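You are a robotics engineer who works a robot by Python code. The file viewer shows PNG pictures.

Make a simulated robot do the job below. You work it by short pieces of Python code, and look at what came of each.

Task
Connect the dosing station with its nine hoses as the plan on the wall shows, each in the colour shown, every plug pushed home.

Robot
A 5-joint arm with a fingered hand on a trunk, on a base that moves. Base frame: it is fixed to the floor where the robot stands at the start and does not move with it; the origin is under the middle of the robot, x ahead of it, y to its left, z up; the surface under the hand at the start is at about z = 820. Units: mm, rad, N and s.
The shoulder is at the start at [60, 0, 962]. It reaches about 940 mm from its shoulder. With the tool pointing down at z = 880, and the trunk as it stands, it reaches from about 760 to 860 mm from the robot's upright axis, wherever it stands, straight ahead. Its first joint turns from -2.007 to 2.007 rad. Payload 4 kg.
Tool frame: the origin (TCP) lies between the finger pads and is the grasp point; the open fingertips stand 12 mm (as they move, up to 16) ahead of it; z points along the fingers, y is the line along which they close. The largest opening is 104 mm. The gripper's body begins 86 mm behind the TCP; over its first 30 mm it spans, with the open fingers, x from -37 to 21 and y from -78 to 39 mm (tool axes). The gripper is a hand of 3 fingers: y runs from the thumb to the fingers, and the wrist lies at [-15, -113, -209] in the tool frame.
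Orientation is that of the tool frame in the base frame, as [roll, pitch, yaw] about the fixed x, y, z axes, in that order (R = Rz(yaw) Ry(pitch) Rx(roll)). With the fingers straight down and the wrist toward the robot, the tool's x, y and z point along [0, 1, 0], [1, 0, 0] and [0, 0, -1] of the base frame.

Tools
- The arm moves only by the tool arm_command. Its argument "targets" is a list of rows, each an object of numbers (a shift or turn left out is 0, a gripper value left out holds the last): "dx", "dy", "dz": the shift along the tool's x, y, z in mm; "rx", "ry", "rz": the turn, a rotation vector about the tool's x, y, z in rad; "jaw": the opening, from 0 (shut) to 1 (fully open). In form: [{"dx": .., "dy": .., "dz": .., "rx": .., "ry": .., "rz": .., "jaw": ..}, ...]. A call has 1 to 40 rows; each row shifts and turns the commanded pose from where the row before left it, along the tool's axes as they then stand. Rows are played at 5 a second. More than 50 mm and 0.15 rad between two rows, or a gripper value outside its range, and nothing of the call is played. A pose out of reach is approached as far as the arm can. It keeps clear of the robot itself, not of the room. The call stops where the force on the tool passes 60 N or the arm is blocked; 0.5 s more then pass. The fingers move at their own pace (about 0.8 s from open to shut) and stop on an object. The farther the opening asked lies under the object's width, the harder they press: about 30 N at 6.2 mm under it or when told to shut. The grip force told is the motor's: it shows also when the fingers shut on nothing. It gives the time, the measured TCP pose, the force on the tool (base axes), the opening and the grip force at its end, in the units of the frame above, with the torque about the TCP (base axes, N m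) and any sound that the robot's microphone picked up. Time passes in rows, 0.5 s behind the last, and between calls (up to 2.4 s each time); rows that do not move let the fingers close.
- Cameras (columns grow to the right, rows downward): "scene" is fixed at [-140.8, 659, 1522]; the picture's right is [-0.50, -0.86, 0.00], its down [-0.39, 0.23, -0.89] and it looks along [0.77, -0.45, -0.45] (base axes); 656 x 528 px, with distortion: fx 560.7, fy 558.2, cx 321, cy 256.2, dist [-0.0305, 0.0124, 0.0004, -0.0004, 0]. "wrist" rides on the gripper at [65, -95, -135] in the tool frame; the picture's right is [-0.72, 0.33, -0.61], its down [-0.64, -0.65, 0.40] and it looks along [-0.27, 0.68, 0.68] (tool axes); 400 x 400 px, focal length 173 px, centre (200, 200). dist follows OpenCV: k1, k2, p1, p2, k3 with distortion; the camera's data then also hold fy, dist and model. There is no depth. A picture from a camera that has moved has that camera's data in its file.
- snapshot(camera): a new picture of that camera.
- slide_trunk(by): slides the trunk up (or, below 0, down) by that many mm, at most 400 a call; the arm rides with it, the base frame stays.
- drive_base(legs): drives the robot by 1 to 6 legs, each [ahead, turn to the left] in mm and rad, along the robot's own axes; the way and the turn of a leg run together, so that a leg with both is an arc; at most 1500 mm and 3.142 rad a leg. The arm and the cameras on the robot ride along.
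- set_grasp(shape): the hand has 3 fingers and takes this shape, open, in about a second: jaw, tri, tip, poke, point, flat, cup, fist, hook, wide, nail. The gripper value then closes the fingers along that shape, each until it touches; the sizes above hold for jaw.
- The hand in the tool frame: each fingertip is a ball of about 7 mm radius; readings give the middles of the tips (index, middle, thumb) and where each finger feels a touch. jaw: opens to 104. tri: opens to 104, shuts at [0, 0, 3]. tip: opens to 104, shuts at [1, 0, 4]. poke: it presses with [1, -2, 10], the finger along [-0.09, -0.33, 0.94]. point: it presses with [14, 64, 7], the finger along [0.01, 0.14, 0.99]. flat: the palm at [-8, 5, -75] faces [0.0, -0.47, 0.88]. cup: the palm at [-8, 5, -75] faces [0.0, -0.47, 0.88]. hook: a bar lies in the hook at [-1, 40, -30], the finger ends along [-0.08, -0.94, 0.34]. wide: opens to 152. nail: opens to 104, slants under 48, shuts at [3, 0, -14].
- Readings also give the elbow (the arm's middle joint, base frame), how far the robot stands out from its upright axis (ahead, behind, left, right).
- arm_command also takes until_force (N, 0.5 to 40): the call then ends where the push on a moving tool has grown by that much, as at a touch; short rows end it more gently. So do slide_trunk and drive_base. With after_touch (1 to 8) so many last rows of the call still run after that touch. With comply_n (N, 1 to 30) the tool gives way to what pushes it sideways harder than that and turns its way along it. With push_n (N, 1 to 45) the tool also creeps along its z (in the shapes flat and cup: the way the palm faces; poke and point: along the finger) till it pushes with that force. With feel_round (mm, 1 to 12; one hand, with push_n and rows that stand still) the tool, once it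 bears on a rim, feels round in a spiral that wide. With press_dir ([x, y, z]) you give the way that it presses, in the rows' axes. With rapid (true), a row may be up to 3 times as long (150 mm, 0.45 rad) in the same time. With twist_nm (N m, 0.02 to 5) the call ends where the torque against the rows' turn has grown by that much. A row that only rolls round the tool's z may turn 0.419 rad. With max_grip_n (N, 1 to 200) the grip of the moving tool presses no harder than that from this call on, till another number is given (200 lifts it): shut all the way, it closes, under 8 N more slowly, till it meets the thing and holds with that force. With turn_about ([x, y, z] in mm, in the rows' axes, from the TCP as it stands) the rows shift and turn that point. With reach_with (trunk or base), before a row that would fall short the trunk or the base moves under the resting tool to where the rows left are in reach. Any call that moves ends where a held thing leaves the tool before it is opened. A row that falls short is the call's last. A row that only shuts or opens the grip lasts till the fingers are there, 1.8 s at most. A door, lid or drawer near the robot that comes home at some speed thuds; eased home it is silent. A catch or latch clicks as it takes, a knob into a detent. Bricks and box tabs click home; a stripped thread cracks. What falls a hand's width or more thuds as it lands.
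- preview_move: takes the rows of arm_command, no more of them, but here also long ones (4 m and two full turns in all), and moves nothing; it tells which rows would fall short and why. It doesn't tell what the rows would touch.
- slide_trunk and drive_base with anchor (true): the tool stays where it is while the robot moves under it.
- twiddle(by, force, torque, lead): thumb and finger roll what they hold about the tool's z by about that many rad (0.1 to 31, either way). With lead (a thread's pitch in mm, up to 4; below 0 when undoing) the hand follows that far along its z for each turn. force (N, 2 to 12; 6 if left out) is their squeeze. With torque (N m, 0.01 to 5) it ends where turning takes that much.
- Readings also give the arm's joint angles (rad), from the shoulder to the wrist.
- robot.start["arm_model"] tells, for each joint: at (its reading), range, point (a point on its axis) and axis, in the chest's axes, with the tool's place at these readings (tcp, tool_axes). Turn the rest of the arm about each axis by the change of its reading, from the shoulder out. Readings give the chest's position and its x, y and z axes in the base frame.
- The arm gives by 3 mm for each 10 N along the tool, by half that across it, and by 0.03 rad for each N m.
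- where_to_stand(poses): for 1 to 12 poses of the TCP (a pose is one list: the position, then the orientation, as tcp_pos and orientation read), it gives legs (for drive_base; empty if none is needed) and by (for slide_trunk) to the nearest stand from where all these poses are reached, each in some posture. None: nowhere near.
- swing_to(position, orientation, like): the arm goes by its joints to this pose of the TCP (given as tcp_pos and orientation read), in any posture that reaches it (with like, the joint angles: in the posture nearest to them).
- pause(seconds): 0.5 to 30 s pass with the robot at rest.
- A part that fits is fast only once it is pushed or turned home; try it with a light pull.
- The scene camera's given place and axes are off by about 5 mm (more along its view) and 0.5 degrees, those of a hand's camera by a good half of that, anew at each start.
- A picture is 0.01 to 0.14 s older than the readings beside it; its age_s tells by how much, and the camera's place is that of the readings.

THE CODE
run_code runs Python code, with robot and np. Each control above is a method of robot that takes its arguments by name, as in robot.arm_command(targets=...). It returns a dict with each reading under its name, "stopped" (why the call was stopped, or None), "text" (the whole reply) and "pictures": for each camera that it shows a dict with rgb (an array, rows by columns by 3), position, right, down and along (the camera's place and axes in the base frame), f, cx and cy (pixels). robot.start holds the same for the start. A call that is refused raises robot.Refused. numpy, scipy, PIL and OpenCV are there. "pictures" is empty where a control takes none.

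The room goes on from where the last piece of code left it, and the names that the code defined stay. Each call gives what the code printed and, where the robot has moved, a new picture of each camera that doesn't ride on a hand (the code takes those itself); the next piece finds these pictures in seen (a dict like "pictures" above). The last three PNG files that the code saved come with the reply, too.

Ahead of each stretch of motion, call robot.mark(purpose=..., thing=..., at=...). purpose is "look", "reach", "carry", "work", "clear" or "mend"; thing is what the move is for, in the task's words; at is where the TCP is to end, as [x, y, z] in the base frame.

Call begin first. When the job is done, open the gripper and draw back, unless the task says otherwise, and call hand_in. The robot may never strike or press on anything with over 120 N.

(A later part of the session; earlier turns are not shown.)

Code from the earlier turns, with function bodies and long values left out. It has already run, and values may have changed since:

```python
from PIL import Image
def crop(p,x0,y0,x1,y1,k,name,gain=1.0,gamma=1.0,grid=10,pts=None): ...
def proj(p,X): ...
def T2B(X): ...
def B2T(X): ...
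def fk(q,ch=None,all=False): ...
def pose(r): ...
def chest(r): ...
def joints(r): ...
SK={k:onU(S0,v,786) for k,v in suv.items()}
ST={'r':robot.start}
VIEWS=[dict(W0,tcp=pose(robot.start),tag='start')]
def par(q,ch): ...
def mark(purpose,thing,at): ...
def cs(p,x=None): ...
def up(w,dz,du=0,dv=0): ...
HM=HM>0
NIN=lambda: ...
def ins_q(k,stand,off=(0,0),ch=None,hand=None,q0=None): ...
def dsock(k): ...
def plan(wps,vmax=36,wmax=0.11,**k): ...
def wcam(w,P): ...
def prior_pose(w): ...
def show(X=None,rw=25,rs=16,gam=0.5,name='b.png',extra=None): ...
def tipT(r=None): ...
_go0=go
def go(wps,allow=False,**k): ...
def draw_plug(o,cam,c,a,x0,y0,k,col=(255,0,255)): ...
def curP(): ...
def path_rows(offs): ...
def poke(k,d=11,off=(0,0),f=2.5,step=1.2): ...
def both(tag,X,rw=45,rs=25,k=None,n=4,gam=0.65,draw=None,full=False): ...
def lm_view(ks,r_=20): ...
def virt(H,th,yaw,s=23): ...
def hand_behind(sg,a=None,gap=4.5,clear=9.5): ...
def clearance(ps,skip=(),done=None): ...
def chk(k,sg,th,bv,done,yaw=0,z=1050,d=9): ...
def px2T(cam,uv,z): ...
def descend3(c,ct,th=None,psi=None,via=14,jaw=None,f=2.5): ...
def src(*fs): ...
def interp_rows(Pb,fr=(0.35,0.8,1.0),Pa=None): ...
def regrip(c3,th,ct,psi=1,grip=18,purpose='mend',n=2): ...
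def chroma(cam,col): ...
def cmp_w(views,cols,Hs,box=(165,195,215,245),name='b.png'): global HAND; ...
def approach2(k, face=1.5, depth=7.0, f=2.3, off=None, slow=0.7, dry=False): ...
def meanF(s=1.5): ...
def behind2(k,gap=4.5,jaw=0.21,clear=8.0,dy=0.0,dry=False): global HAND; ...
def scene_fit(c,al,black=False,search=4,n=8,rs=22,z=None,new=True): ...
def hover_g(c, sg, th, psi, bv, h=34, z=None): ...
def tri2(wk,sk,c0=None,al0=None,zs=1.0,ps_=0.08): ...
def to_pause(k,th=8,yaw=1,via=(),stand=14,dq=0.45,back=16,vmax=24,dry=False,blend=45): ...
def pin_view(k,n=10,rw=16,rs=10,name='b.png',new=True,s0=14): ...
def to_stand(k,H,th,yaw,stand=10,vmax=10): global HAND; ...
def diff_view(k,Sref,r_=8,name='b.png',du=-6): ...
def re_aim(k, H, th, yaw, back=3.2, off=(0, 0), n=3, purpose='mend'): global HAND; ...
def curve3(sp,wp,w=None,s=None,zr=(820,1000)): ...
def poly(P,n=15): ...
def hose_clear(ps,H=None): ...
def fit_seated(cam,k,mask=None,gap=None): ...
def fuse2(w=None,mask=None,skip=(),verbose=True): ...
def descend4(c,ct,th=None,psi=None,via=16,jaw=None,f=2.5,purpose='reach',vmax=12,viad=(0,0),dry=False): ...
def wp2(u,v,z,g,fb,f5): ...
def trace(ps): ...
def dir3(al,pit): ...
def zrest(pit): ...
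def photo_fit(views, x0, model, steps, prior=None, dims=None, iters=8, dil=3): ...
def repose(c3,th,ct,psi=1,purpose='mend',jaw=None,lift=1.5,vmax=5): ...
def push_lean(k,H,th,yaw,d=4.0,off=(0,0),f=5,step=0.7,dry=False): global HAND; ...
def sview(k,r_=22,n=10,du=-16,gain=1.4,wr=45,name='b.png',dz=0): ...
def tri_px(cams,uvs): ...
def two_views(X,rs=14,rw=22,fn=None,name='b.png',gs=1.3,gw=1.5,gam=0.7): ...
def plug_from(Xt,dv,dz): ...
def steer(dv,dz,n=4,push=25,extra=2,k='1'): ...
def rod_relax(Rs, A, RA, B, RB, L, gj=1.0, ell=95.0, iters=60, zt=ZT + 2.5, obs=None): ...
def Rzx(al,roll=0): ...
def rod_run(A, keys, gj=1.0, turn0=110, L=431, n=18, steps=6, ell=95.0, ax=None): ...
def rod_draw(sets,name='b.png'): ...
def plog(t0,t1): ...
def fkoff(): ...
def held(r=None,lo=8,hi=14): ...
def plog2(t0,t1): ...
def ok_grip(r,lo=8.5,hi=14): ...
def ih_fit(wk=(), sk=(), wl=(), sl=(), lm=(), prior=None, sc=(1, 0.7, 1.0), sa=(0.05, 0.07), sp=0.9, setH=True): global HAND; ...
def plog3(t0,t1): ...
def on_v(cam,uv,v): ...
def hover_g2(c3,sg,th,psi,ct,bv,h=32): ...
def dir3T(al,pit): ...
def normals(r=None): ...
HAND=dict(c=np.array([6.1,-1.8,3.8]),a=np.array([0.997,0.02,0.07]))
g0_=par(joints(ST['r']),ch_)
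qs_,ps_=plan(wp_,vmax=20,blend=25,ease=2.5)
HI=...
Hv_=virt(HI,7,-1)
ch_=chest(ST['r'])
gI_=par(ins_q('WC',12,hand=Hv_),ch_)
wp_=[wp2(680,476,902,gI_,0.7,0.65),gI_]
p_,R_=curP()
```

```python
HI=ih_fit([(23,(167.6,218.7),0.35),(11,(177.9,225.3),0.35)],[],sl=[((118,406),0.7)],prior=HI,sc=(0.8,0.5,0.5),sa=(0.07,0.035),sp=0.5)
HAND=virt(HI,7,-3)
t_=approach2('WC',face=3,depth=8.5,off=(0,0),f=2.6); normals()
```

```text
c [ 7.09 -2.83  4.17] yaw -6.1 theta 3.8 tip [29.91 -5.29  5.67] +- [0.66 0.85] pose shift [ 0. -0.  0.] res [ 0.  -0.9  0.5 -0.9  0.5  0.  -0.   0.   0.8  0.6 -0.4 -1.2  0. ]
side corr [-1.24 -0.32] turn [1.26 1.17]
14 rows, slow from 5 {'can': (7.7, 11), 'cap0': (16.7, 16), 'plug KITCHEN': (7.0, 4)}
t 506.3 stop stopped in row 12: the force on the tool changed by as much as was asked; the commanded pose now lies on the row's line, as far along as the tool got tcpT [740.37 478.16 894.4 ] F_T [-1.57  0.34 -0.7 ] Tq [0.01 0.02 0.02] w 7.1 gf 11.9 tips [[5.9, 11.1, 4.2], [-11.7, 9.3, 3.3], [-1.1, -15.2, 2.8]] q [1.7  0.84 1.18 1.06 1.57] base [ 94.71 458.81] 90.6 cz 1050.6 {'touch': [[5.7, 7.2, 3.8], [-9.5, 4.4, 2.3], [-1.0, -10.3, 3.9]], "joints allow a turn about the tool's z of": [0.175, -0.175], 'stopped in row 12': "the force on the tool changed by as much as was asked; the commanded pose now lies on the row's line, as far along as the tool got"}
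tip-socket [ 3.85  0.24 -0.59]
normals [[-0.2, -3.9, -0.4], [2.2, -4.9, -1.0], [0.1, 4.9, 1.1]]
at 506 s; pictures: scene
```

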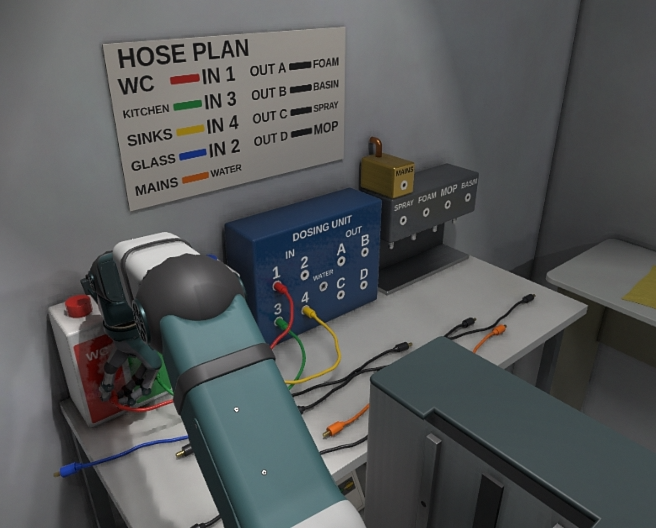

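```python
both('at WC',T2B(SK['WC']),n=12,full=True); fuse2(); p_,R_=curP(); print(tipT()[0]-SK['WC'],tipT()[1]); HV_=dict(HAND); HAND=dict(HI); show(p_+R_@(HAND['c']+14*HAND['a']),rw=24,rs=18,gam=0.55,extra=dsock('WC')); HAND=HV_
```

```text
fuse [] shift [0. 0. 0.] res/sg [] vs reading [-0.61  0.21 -0.02] []
[ 3.24  0.45 -0.63] [-0.07  0.02]
at 506 s; pictures: a.png, b.png
```

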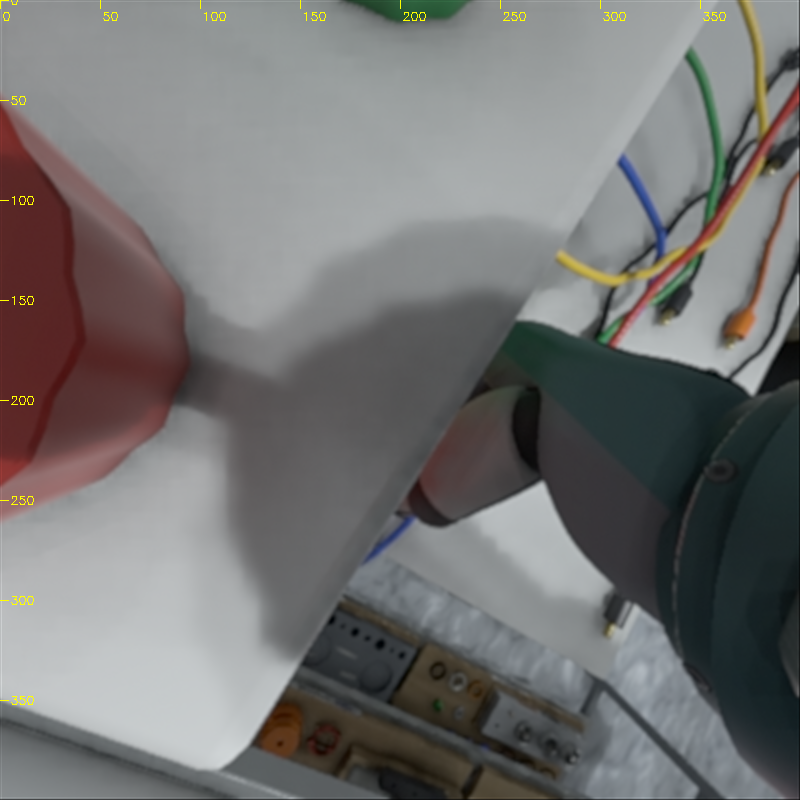

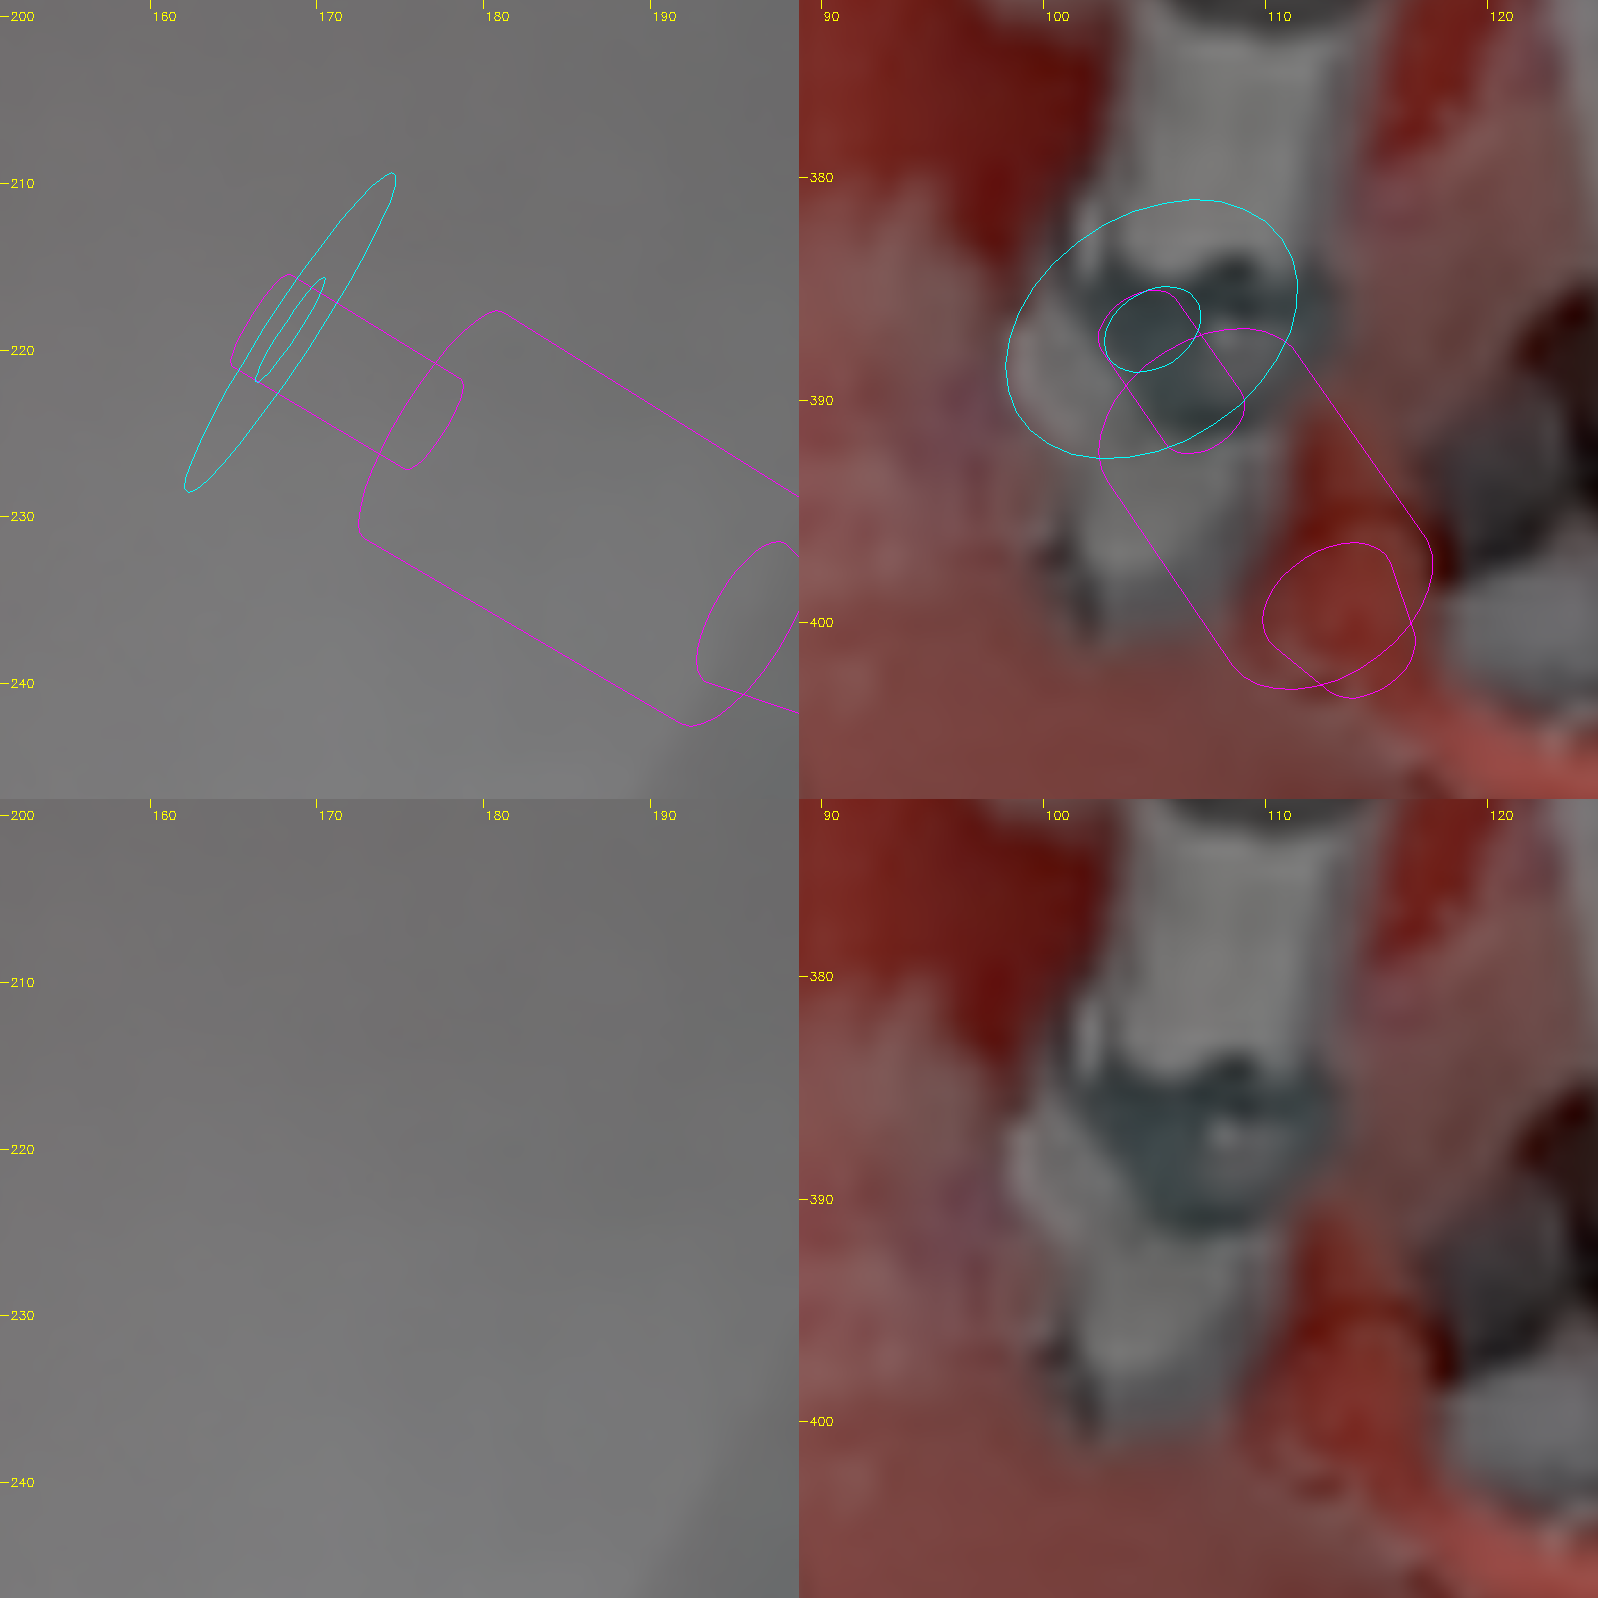

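```python
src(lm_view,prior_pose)
wp_=[v for v in VIEWS if v.get('tag')=='pre WC'][-1]; cam_=wcam(wp_,wp_['P']); ims_=[]
for k_ in ('KITCHEN','SINKS','GLASS'):
    c_=proj(cam_,T2B(SK[k_])-NIN()*20)[0].round(); print(k_,c_); rr=22; kk_=300/rr
    o_=crop(cam_,c_[0]-rr,c_[1]-rr,c_[0]+rr,c_[1]+rr,kk_,None,gamma=0.6,grid=5)[:599,:599]; draw_plug(o_,cam_,T2B(SK[k_])-NIN()*11.3,NIN(),c_[0]-rr,c_[1]-rr,kk_); ims_.append(o_)
Image.fromarray(np.hstack(ims_)).save('b.png')
```

```text
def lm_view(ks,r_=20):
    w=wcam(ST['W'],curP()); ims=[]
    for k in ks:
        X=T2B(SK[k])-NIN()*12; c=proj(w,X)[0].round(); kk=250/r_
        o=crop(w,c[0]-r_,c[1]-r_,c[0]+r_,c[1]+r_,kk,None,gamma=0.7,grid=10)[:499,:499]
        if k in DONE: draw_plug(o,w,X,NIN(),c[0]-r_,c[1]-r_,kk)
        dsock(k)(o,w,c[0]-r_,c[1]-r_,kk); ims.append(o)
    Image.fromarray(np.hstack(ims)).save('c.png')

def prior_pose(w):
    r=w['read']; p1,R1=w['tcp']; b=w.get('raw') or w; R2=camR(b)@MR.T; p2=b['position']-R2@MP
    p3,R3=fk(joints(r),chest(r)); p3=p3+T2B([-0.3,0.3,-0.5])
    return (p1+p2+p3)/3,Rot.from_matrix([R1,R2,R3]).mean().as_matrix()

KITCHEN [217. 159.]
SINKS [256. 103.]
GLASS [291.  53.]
at 506 s; pictures: b.png
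```

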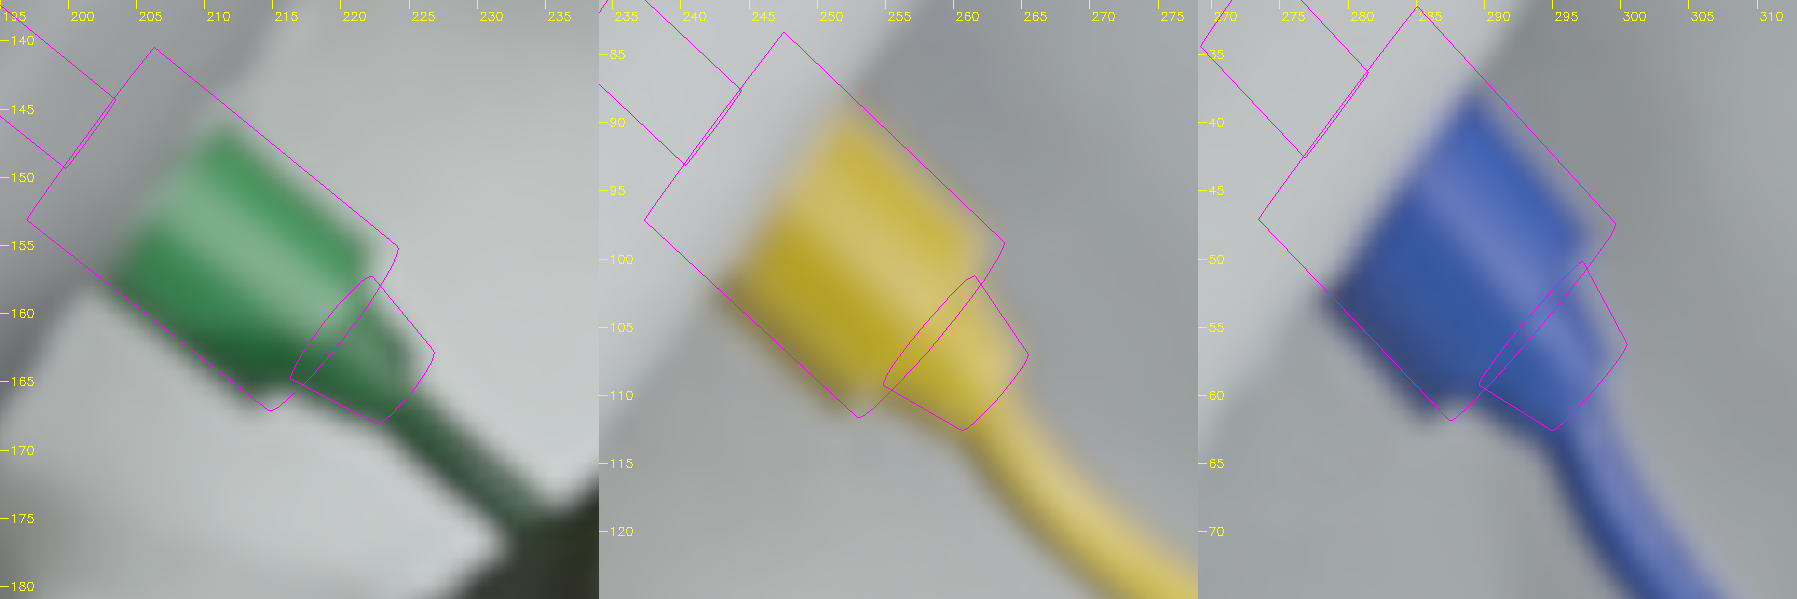

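```python
t_=poke('WC',d=4.2,off=(0.2,1.5),f=2.6,step=0.6); normals()
```

```text
t 507.9 stop stopped in row 5: the force on the tool changed by as much as was asked; the commanded pose now lies on the row's line, as far along as the tool got tcpT [740.3  479.69 896.5 ] F_T [-0.97 -0.36 -0.9 ] Tq [-0.04  0.02  0.06] w 4.9 gf 12.7 tips [[7.8, 10.5, 3.3], [-12.0, 9.4, 5.4], [-1.6, -13.9, 2.9]] q [1.7  0.84 1.17 1.06 1.57] base [ 94.71 458.81] 90.6 cz 1050.6 {'touch': [[6.3, 5.8, 3.9], [-11.2, 4.2, 4.0], [-1.8, -9.5, 4.6]], "joints allow a turn about the tool's z of": [0.175, -0.175], 'stopped in row 5': "the force on the tool changed by as much as was asked; the commanded pose now lies on the row's line, as far along as the tool got"}
tip-socket [3.79 1.77 1.51]
normals [[-1.5, -4.7, 0.6], [0.8, -5.2, -1.4], [-0.2, 4.4, 1.7]]
at 508 s; pictures: scene
```

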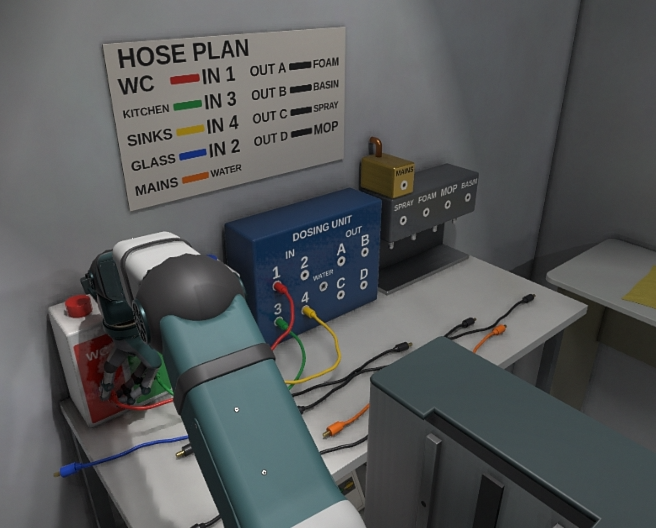

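```python
Sprev_=ST['S']; Pprev_=curP()
both('at WC2',T2B(SK['WC']),n=16); fuse2(); p_,R_=curP(); print(tipT()[0]-SK['WC'],B2T(p_))
ims_=[]
for S_,P_ in ((wp_['scene'],wp_['P']),(Sprev_,Pprev_),(ST['S'],curP())):
    cam_=cs(S_); c_=proj(cam_,P_[0]+P_[1]@np.array([0,0,4.]))[0].round(); rr=17; kk_=320/rr
    im_=dict(cam_); rgb_=cam_['rgb']
    o_=crop(im_,c_[0]-rr,c_[1]-rr,c_[0]+rr,c_[1]+rr,kk_,None,gamma=0.9,gain=3.0,grid=5)[:639,:639]; o2_=o_.copy()
    draw_plug(o2_,cam_,P_[0]+P_[1]@HI['c'],P_[1]@HI['a'],c_[0]-rr,c_[1]-rr,kk_); dsock('WC')(o2_,cam_,c_[0]-rr,c_[1]-rr,kk_); ims_.append(np.vstack([o_,o2_]))
Image.fromarray(np.hstack(ims_)).save('b.png')
X=p_+R_@np.array([-8,0,3.]); cam_=cs(ST['S']); u0=proj(cam_,X)[0]; print(u0,[(proj(cam_,X+R_[:,i])[0]-u0).round(2) for i in range(3)],[(proj(cam_,X+T2B(e))[0]-u0).round(2) for e in np.eye(3)])
```

```text
fuse [] shift [0. 0. 0.] res/sg [] vs reading [ 0.39 -1.13 -0.08] []
[4.18 0.63 1.42] [740.69 478.56 896.42]
[113.74 398.9 ] [array([-0.16, -0.37]), array([0.54, 0.09]), array([-0.29,  0.48])] [array([-0.23, -0.31]), array([-0.59,  0.26]), array([-0.1 , -0.47])]
at 508 s; pictures: b.png
```

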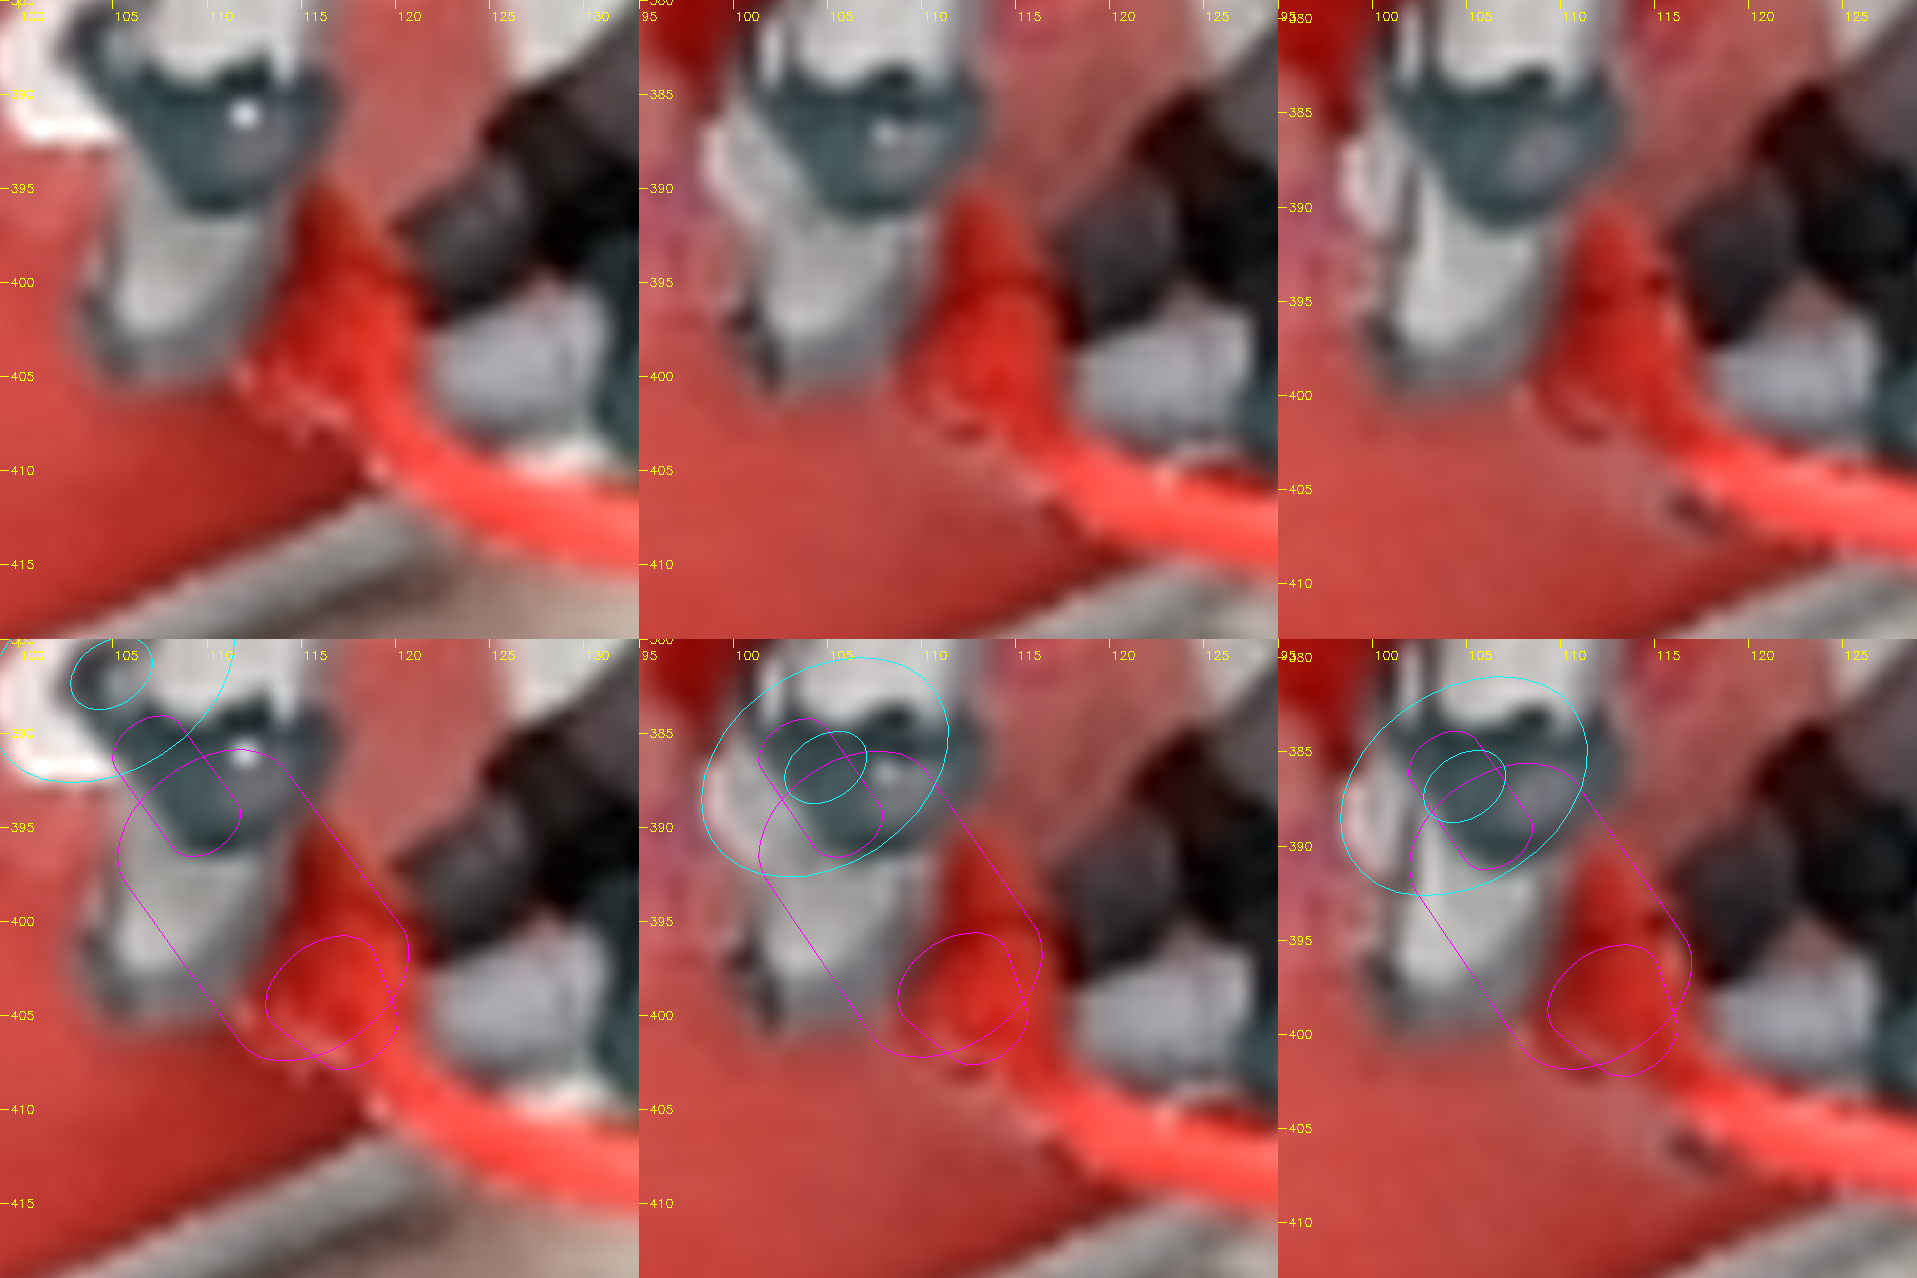

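```python
ch_=chest(ST['r']); g0_=par(joints(ST['r']),ch_); g1_=up(g0_,0,-20,-6); g1_[4]-=0.42
qs_,ps_=plan([up(g0_,0,-7),g1_],vmax=10,blend=5,ease=2); print(clearance(ps_))
for p_,R_ in ps_[-1:]:
    cam_=cs(ST['S']); print(proj(cam_,p_+R_@(HI['c']+23*HI['a'])),proj(cam_,p_+np.array([[0,-14,3],[0,-26,-17.]])@R_.T),B2T(p_+R_@(HI['c']+23*HI['a']))-SK['WC'])
mark('mend','red hose, free plug to WC',g1_[:3]); r_=go([up(g0_,0,-7),g1_],vmax=10,blend=5,ease=2); normals()
HAND=dict(HI); both('look WC',T2B(SK['WC']),n=10); fuse2(); p_,R_=curP(); show(p_+R_@(HAND['c']+14*HAND['a']),rw=26,rs=20,gam=0.55,extra=dsock('WC')); lm_view(['WC','KITCHEN','SINKS'])
```

```text
{'can': (7.7, 6), 'cap0': (18.7, 16), 'plug KITCHEN': (6.3, 5)}
[[106.16 393.81]] [[114.41 400.08]
 [113.42 388.67]] [-21.97   5.63   2.21]
7 rows max 5.5 0.087 every row is in reach
t 509.8 stop None tcpT [720.88 472.58 897.1 ] F_T [-0.86  0.34  0.3 ] Tq [-0.06  0.02  0.03] w 3.3 gf 9.6 tips [[7.2, 10.1, 4.8], [-11.4, 7.8, 4.8], [0.2, -14.6, 3.7]] q [1.72 0.83 1.19 1.06 1.15] base [ 94.71 458.81] 90.6 cz 1050.6 {'touch': [[6.3, 6.5, 4.4], [-10.7, 3.3, 4.1], [-0.3, -10.0, 3.7]], "joints allow a turn about the tool's z of": [0.0, 0.0]}
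  err [-0.69  0.65 -0.48] [ 0.5  3.9 -0.2]
normals [[-0.9, -3.6, -0.4], [0.7, -4.5, -0.7], [-0.5, 4.6, 0.0]]
fuse [] shift [0. 0. 0.] res/sg [] vs reading [ 0.61 -0.29  0.22] []
at 510 s; pictures: scene, b.png, c.png
```

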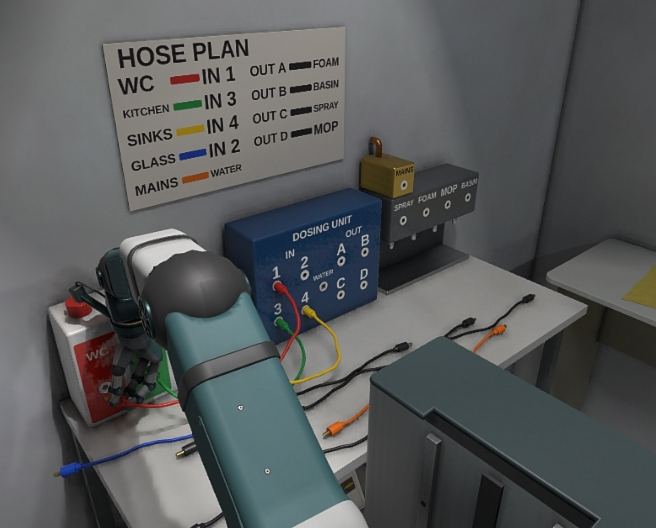

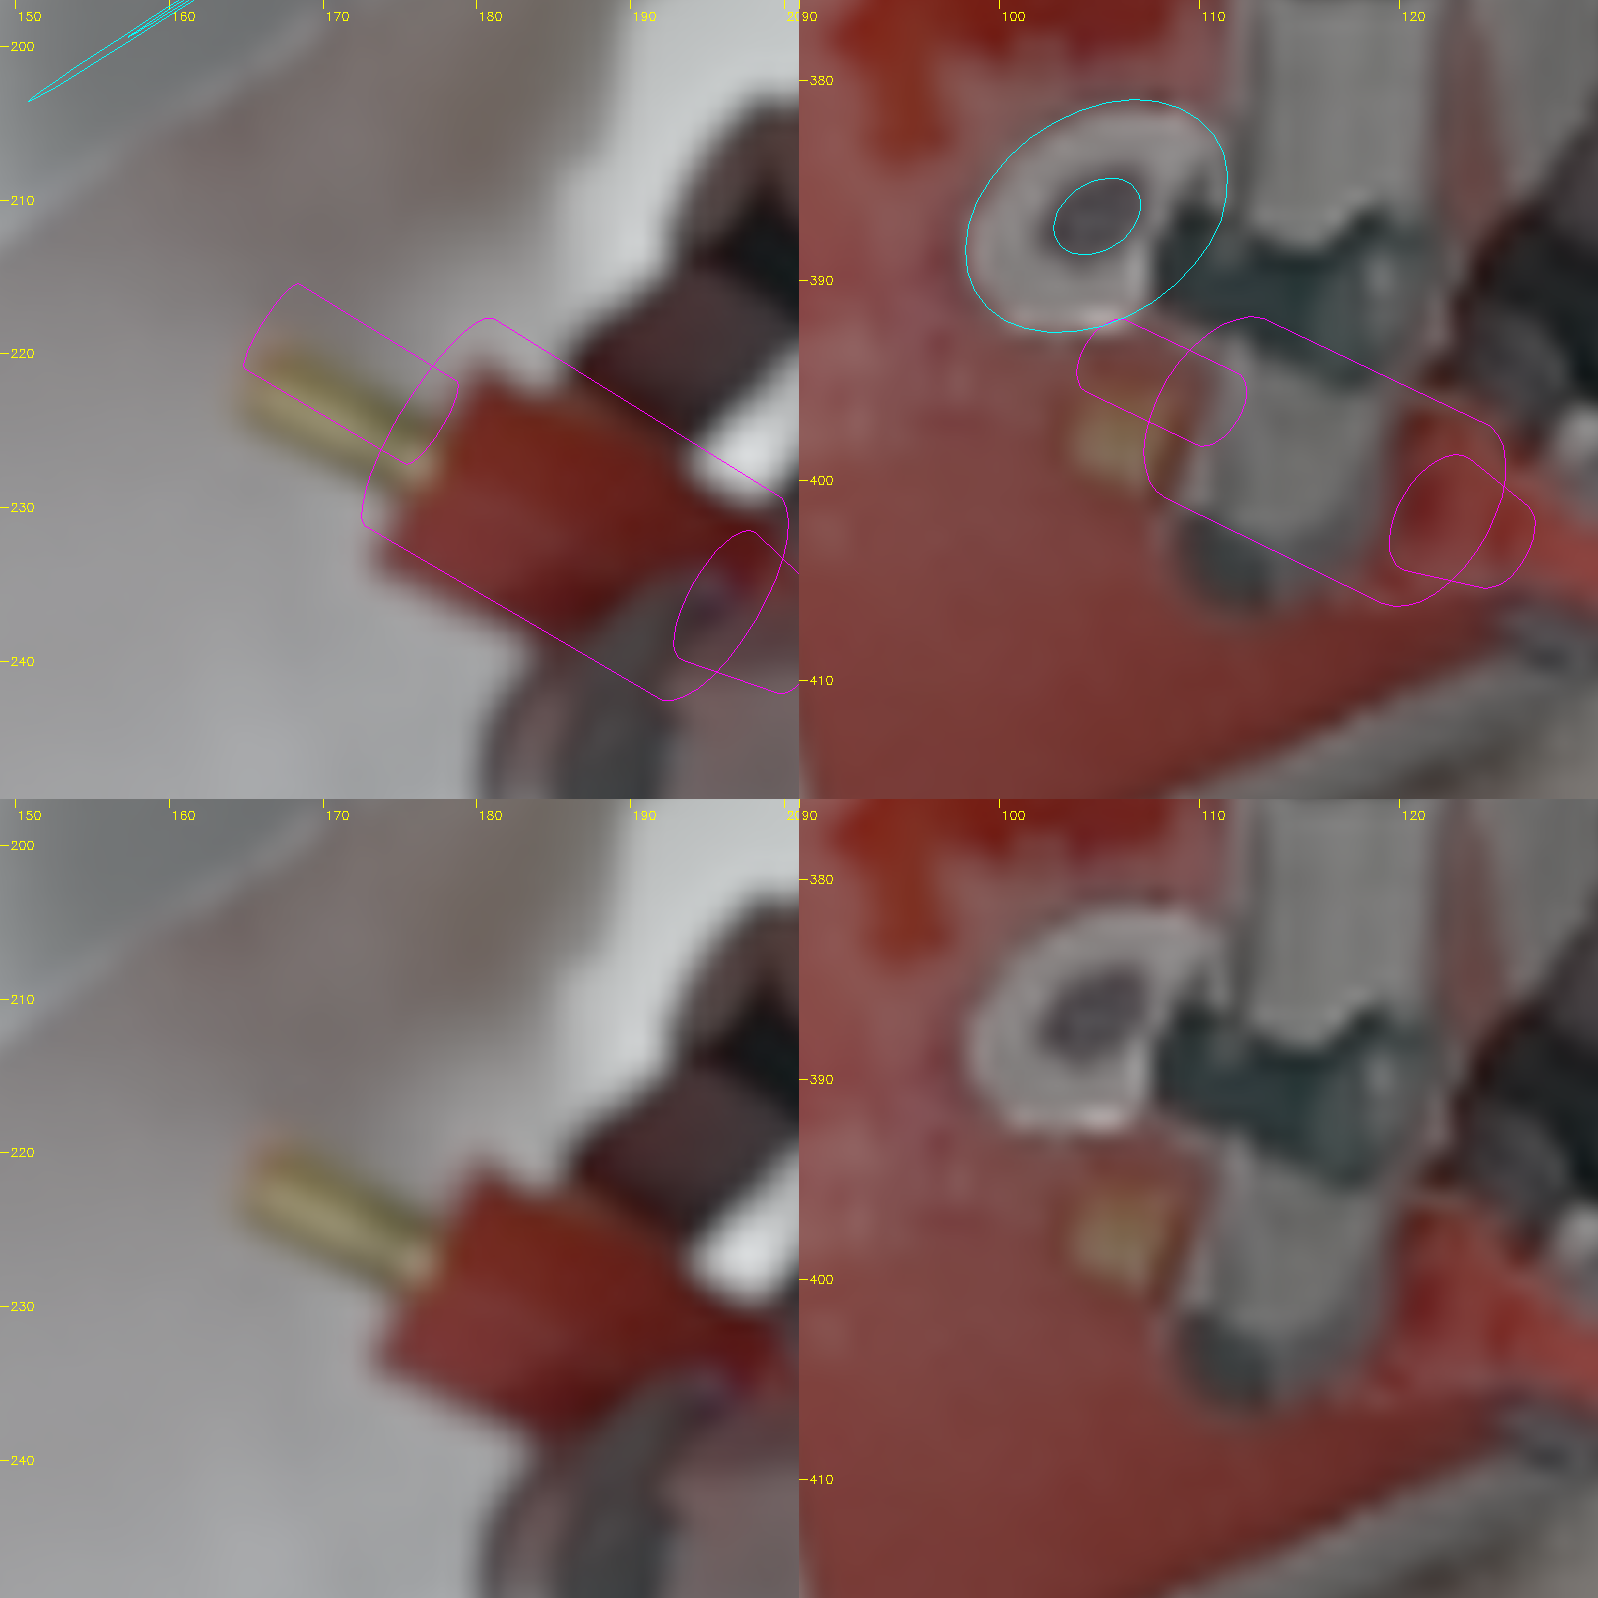

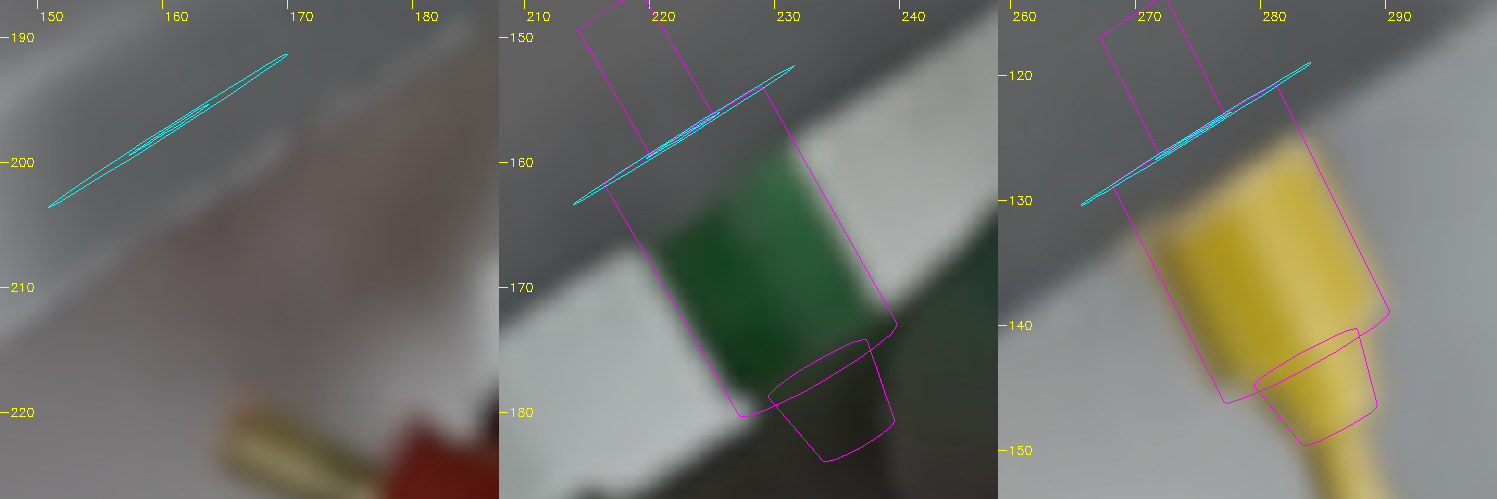

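```python
HI2_=ih_fit([(23,(165.8,221.6),0.35),(11,(176.9,227.2),0.35)],[(19.8,(106.2,397.6),0.4)],sl=[((124.5,402),0.6)],lm=[('KITCHEN',-14,proj(wcam(ST['W'],curP()),T2B(SK['KITCHEN'])-NIN()*14)[0]+[-0.3,0.2],0.5)],prior=dict(c=np.array([7,-3.5,5.5]),a=np.array([0.96,-0.15,0.2])),sc=(1,0.8,1.2),sa=(0.1,0.12),sp=0.6)
p_,R_=curP(); show(p_+R_@(HAND['c']+14*HAND['a']),rw=26,rs=20,gam=0.55,extra=dsock('WC'))
for th_,y_ in ((10,-7),(12,-9)):
    Hv_=virt(HI2_,th_,y_); q_=ins_q('WC',-14,hand=Hv_,q0=joints(ST['r'])); print(th_,y_,q_.round(2),clearance([fk(q_,chest(ST['r']))]))
```

```text
c [ 6.46 -3.66  5.44] yaw -6.4 theta 13.0 tip [28.72 -6.2  10.63] +- [0.62 0.8 ] pose shift [ 0.03 -0.    0.11] res [-0.5 -0.2 -0.   0.4  0.2  0.1 -0.   0.2  0.6  0.8 -1.1 -0.8  0.6 -0.3  0.   0.5 -0.3]
10 -7 [1.7  0.86 1.13 1.08 1.66] {'can': (3.9, 11), 'cap0': (19.1, 16), 'plug KITCHEN': (7.0, 4)}
12 -9 [1.69 0.85 1.16 1.07 1.71] {'can': (5.5, 11), 'cap0': (19.4, 16), 'plug KITCHEN': (8.5, 4)}
at 510 s; pictures: b.png
```

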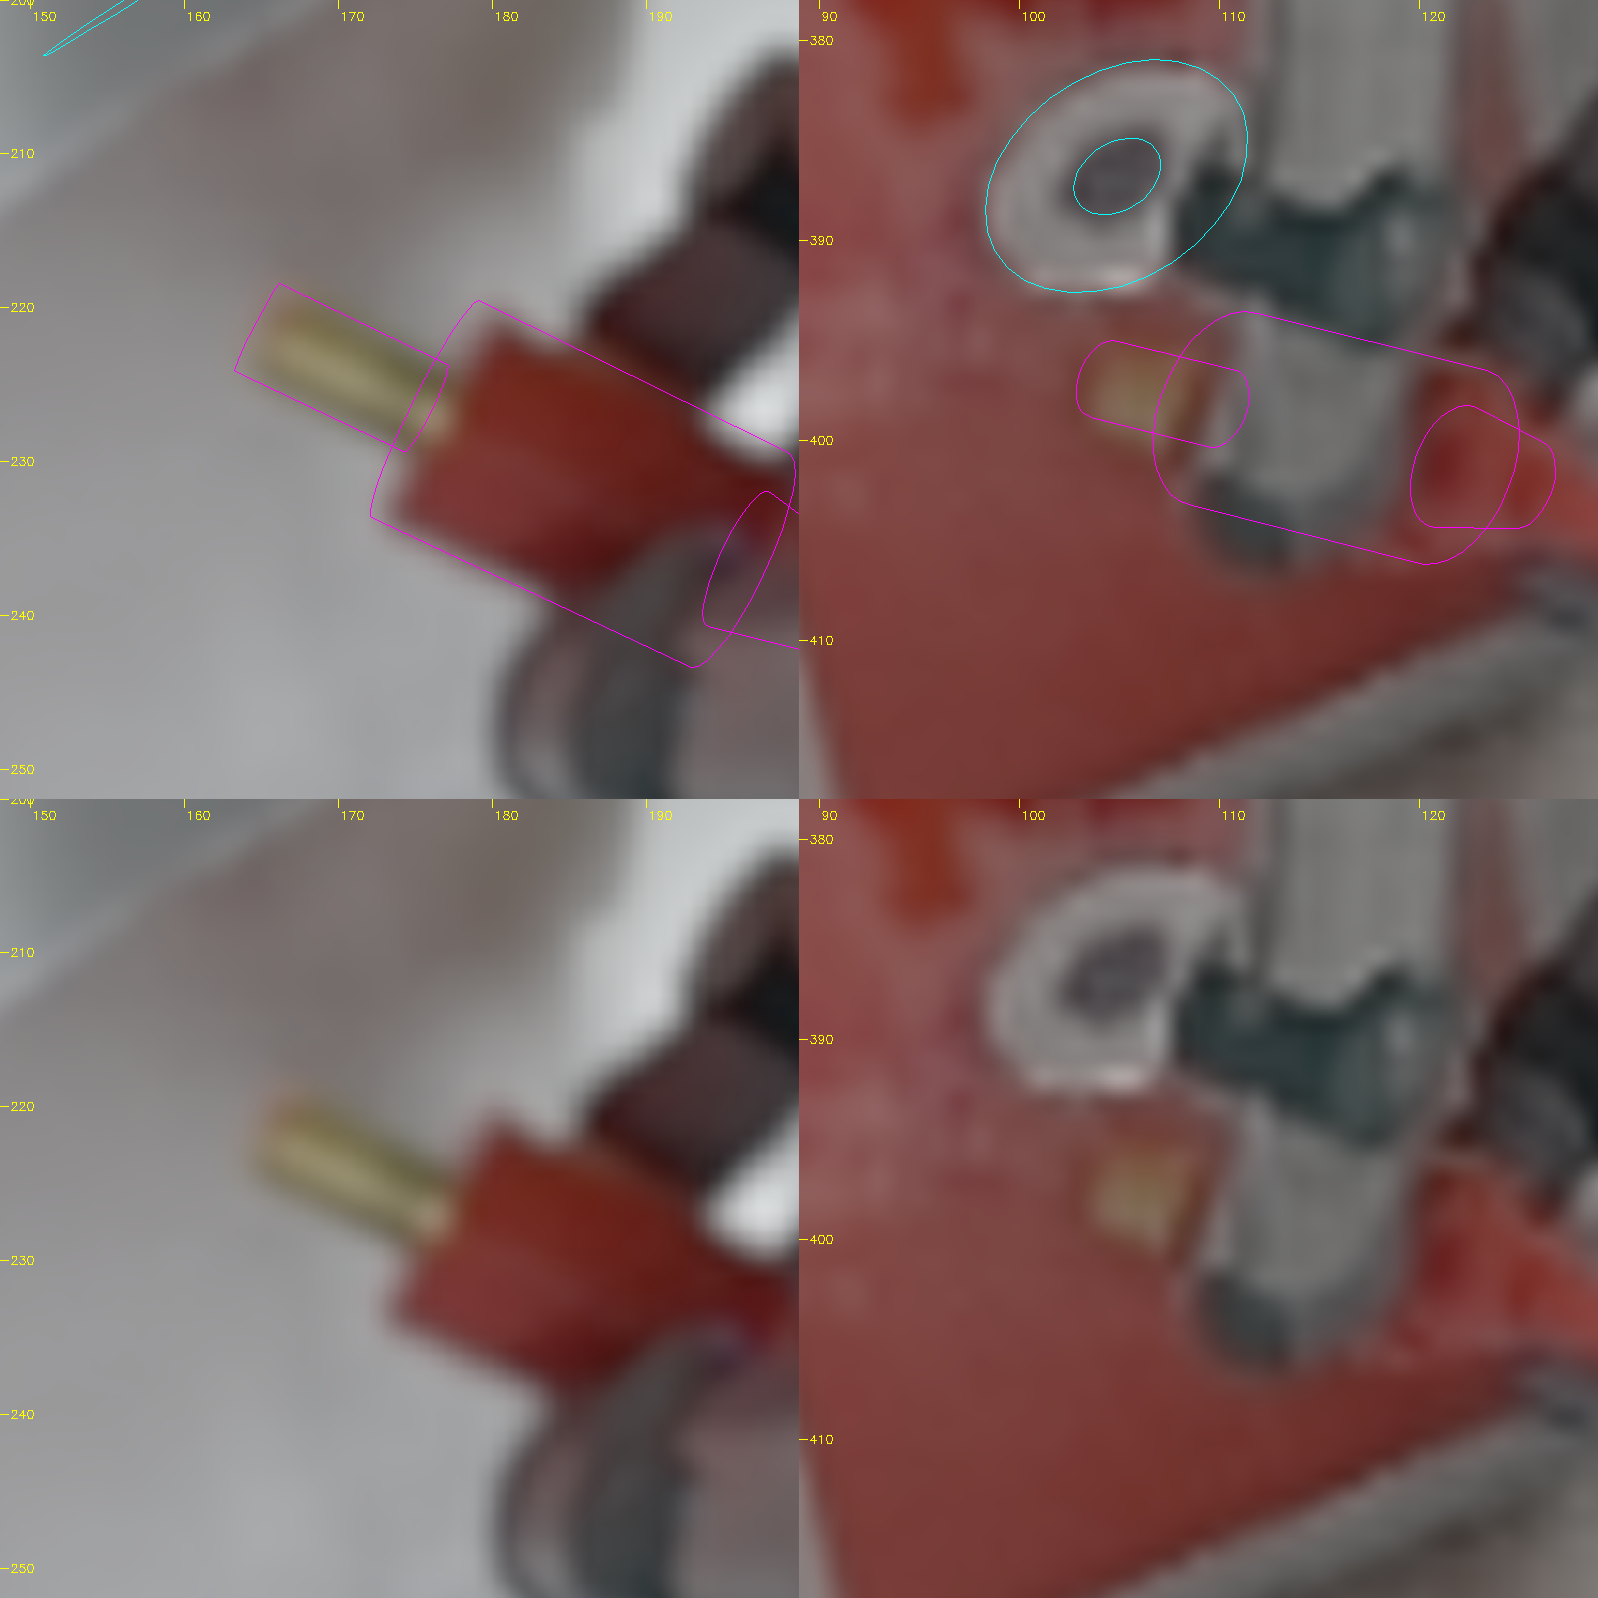

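```python
HI=dict(HI2_); Hv_=virt(HI,7,-2.5); ch_=chest(ST['r']); g_=par(ins_q('WC',7.5,hand=Hv_,q0=joints(ST['r'])),ch_)
qs_,ps_=plan([g_],vmax=10,ease=2); print(clearance(ps_),[round(float((B2T(p+R@(HI['c']+23*HI['a']))-SK['WC'])[0]),1) for p,R in ps_])
mark('carry','red hose, free plug to WC',g_[:3]); r_=go([g_],vmax=10,ease=2); normals()
HAND=dict(HI); both('pre WC',T2B(SK['WC']),n=8); fuse2(); p_,R_=curP(); print(B2T(p_+R_@(HI['c']+23*HI['a']))-SK['WC']); show(p_+R_@(HAND['c']+14*HAND['a']),rw=26,rs=20,gam=0.55,extra=dsock('WC')); lm_view(['KITCHEN','SINKS'])
```

```text
{'can': (8.2, 6), 'cap0': (22.9, 16), 'plug KITCHEN': (6.5, 5)} [-22.1, -19.4, -16.3, -13.4, -11.3, -10.5]
6 rows max 1.8 0.095 every row is in reach
t 511.3 stop None tcpT [730.53 474.73 897.9 ] F_T [ 1.19 -0.18  0.5 ] Tq [-0.03 -0.02  0.03] w 3.3 gf 9.8 tips [[7.2, 10.1, 4.8], [-11.4, 7.8, 4.8], [0.2, -14.6, 3.7]] q [1.71 0.8  1.24 1.03 1.56] base [ 94.71 458.81] 90.6 cz 1050.6 {'touch': [[6.7, 6.0, 3.5], [-9.6, 4.3, 3.0], [-0.8, -10.2, 3.4]], "joints allow a turn about the tool's z of": [0.175, -0.175]}
  err [ 0.99  0.62 -0.46] [-0.9  1.7 -1.7]
normals [[-0.5, -4.1, -1.3], [1.8, -3.5, -1.8], [-1.0, 4.4, -0.3]]
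fuse [] shift [0. 0. 0.] res/sg [] vs reading [-0.21 -0.59  0.33] []
[-9.71  0.03 -0.15]
at 513 s; pictures: scene, b.png, c.png
```

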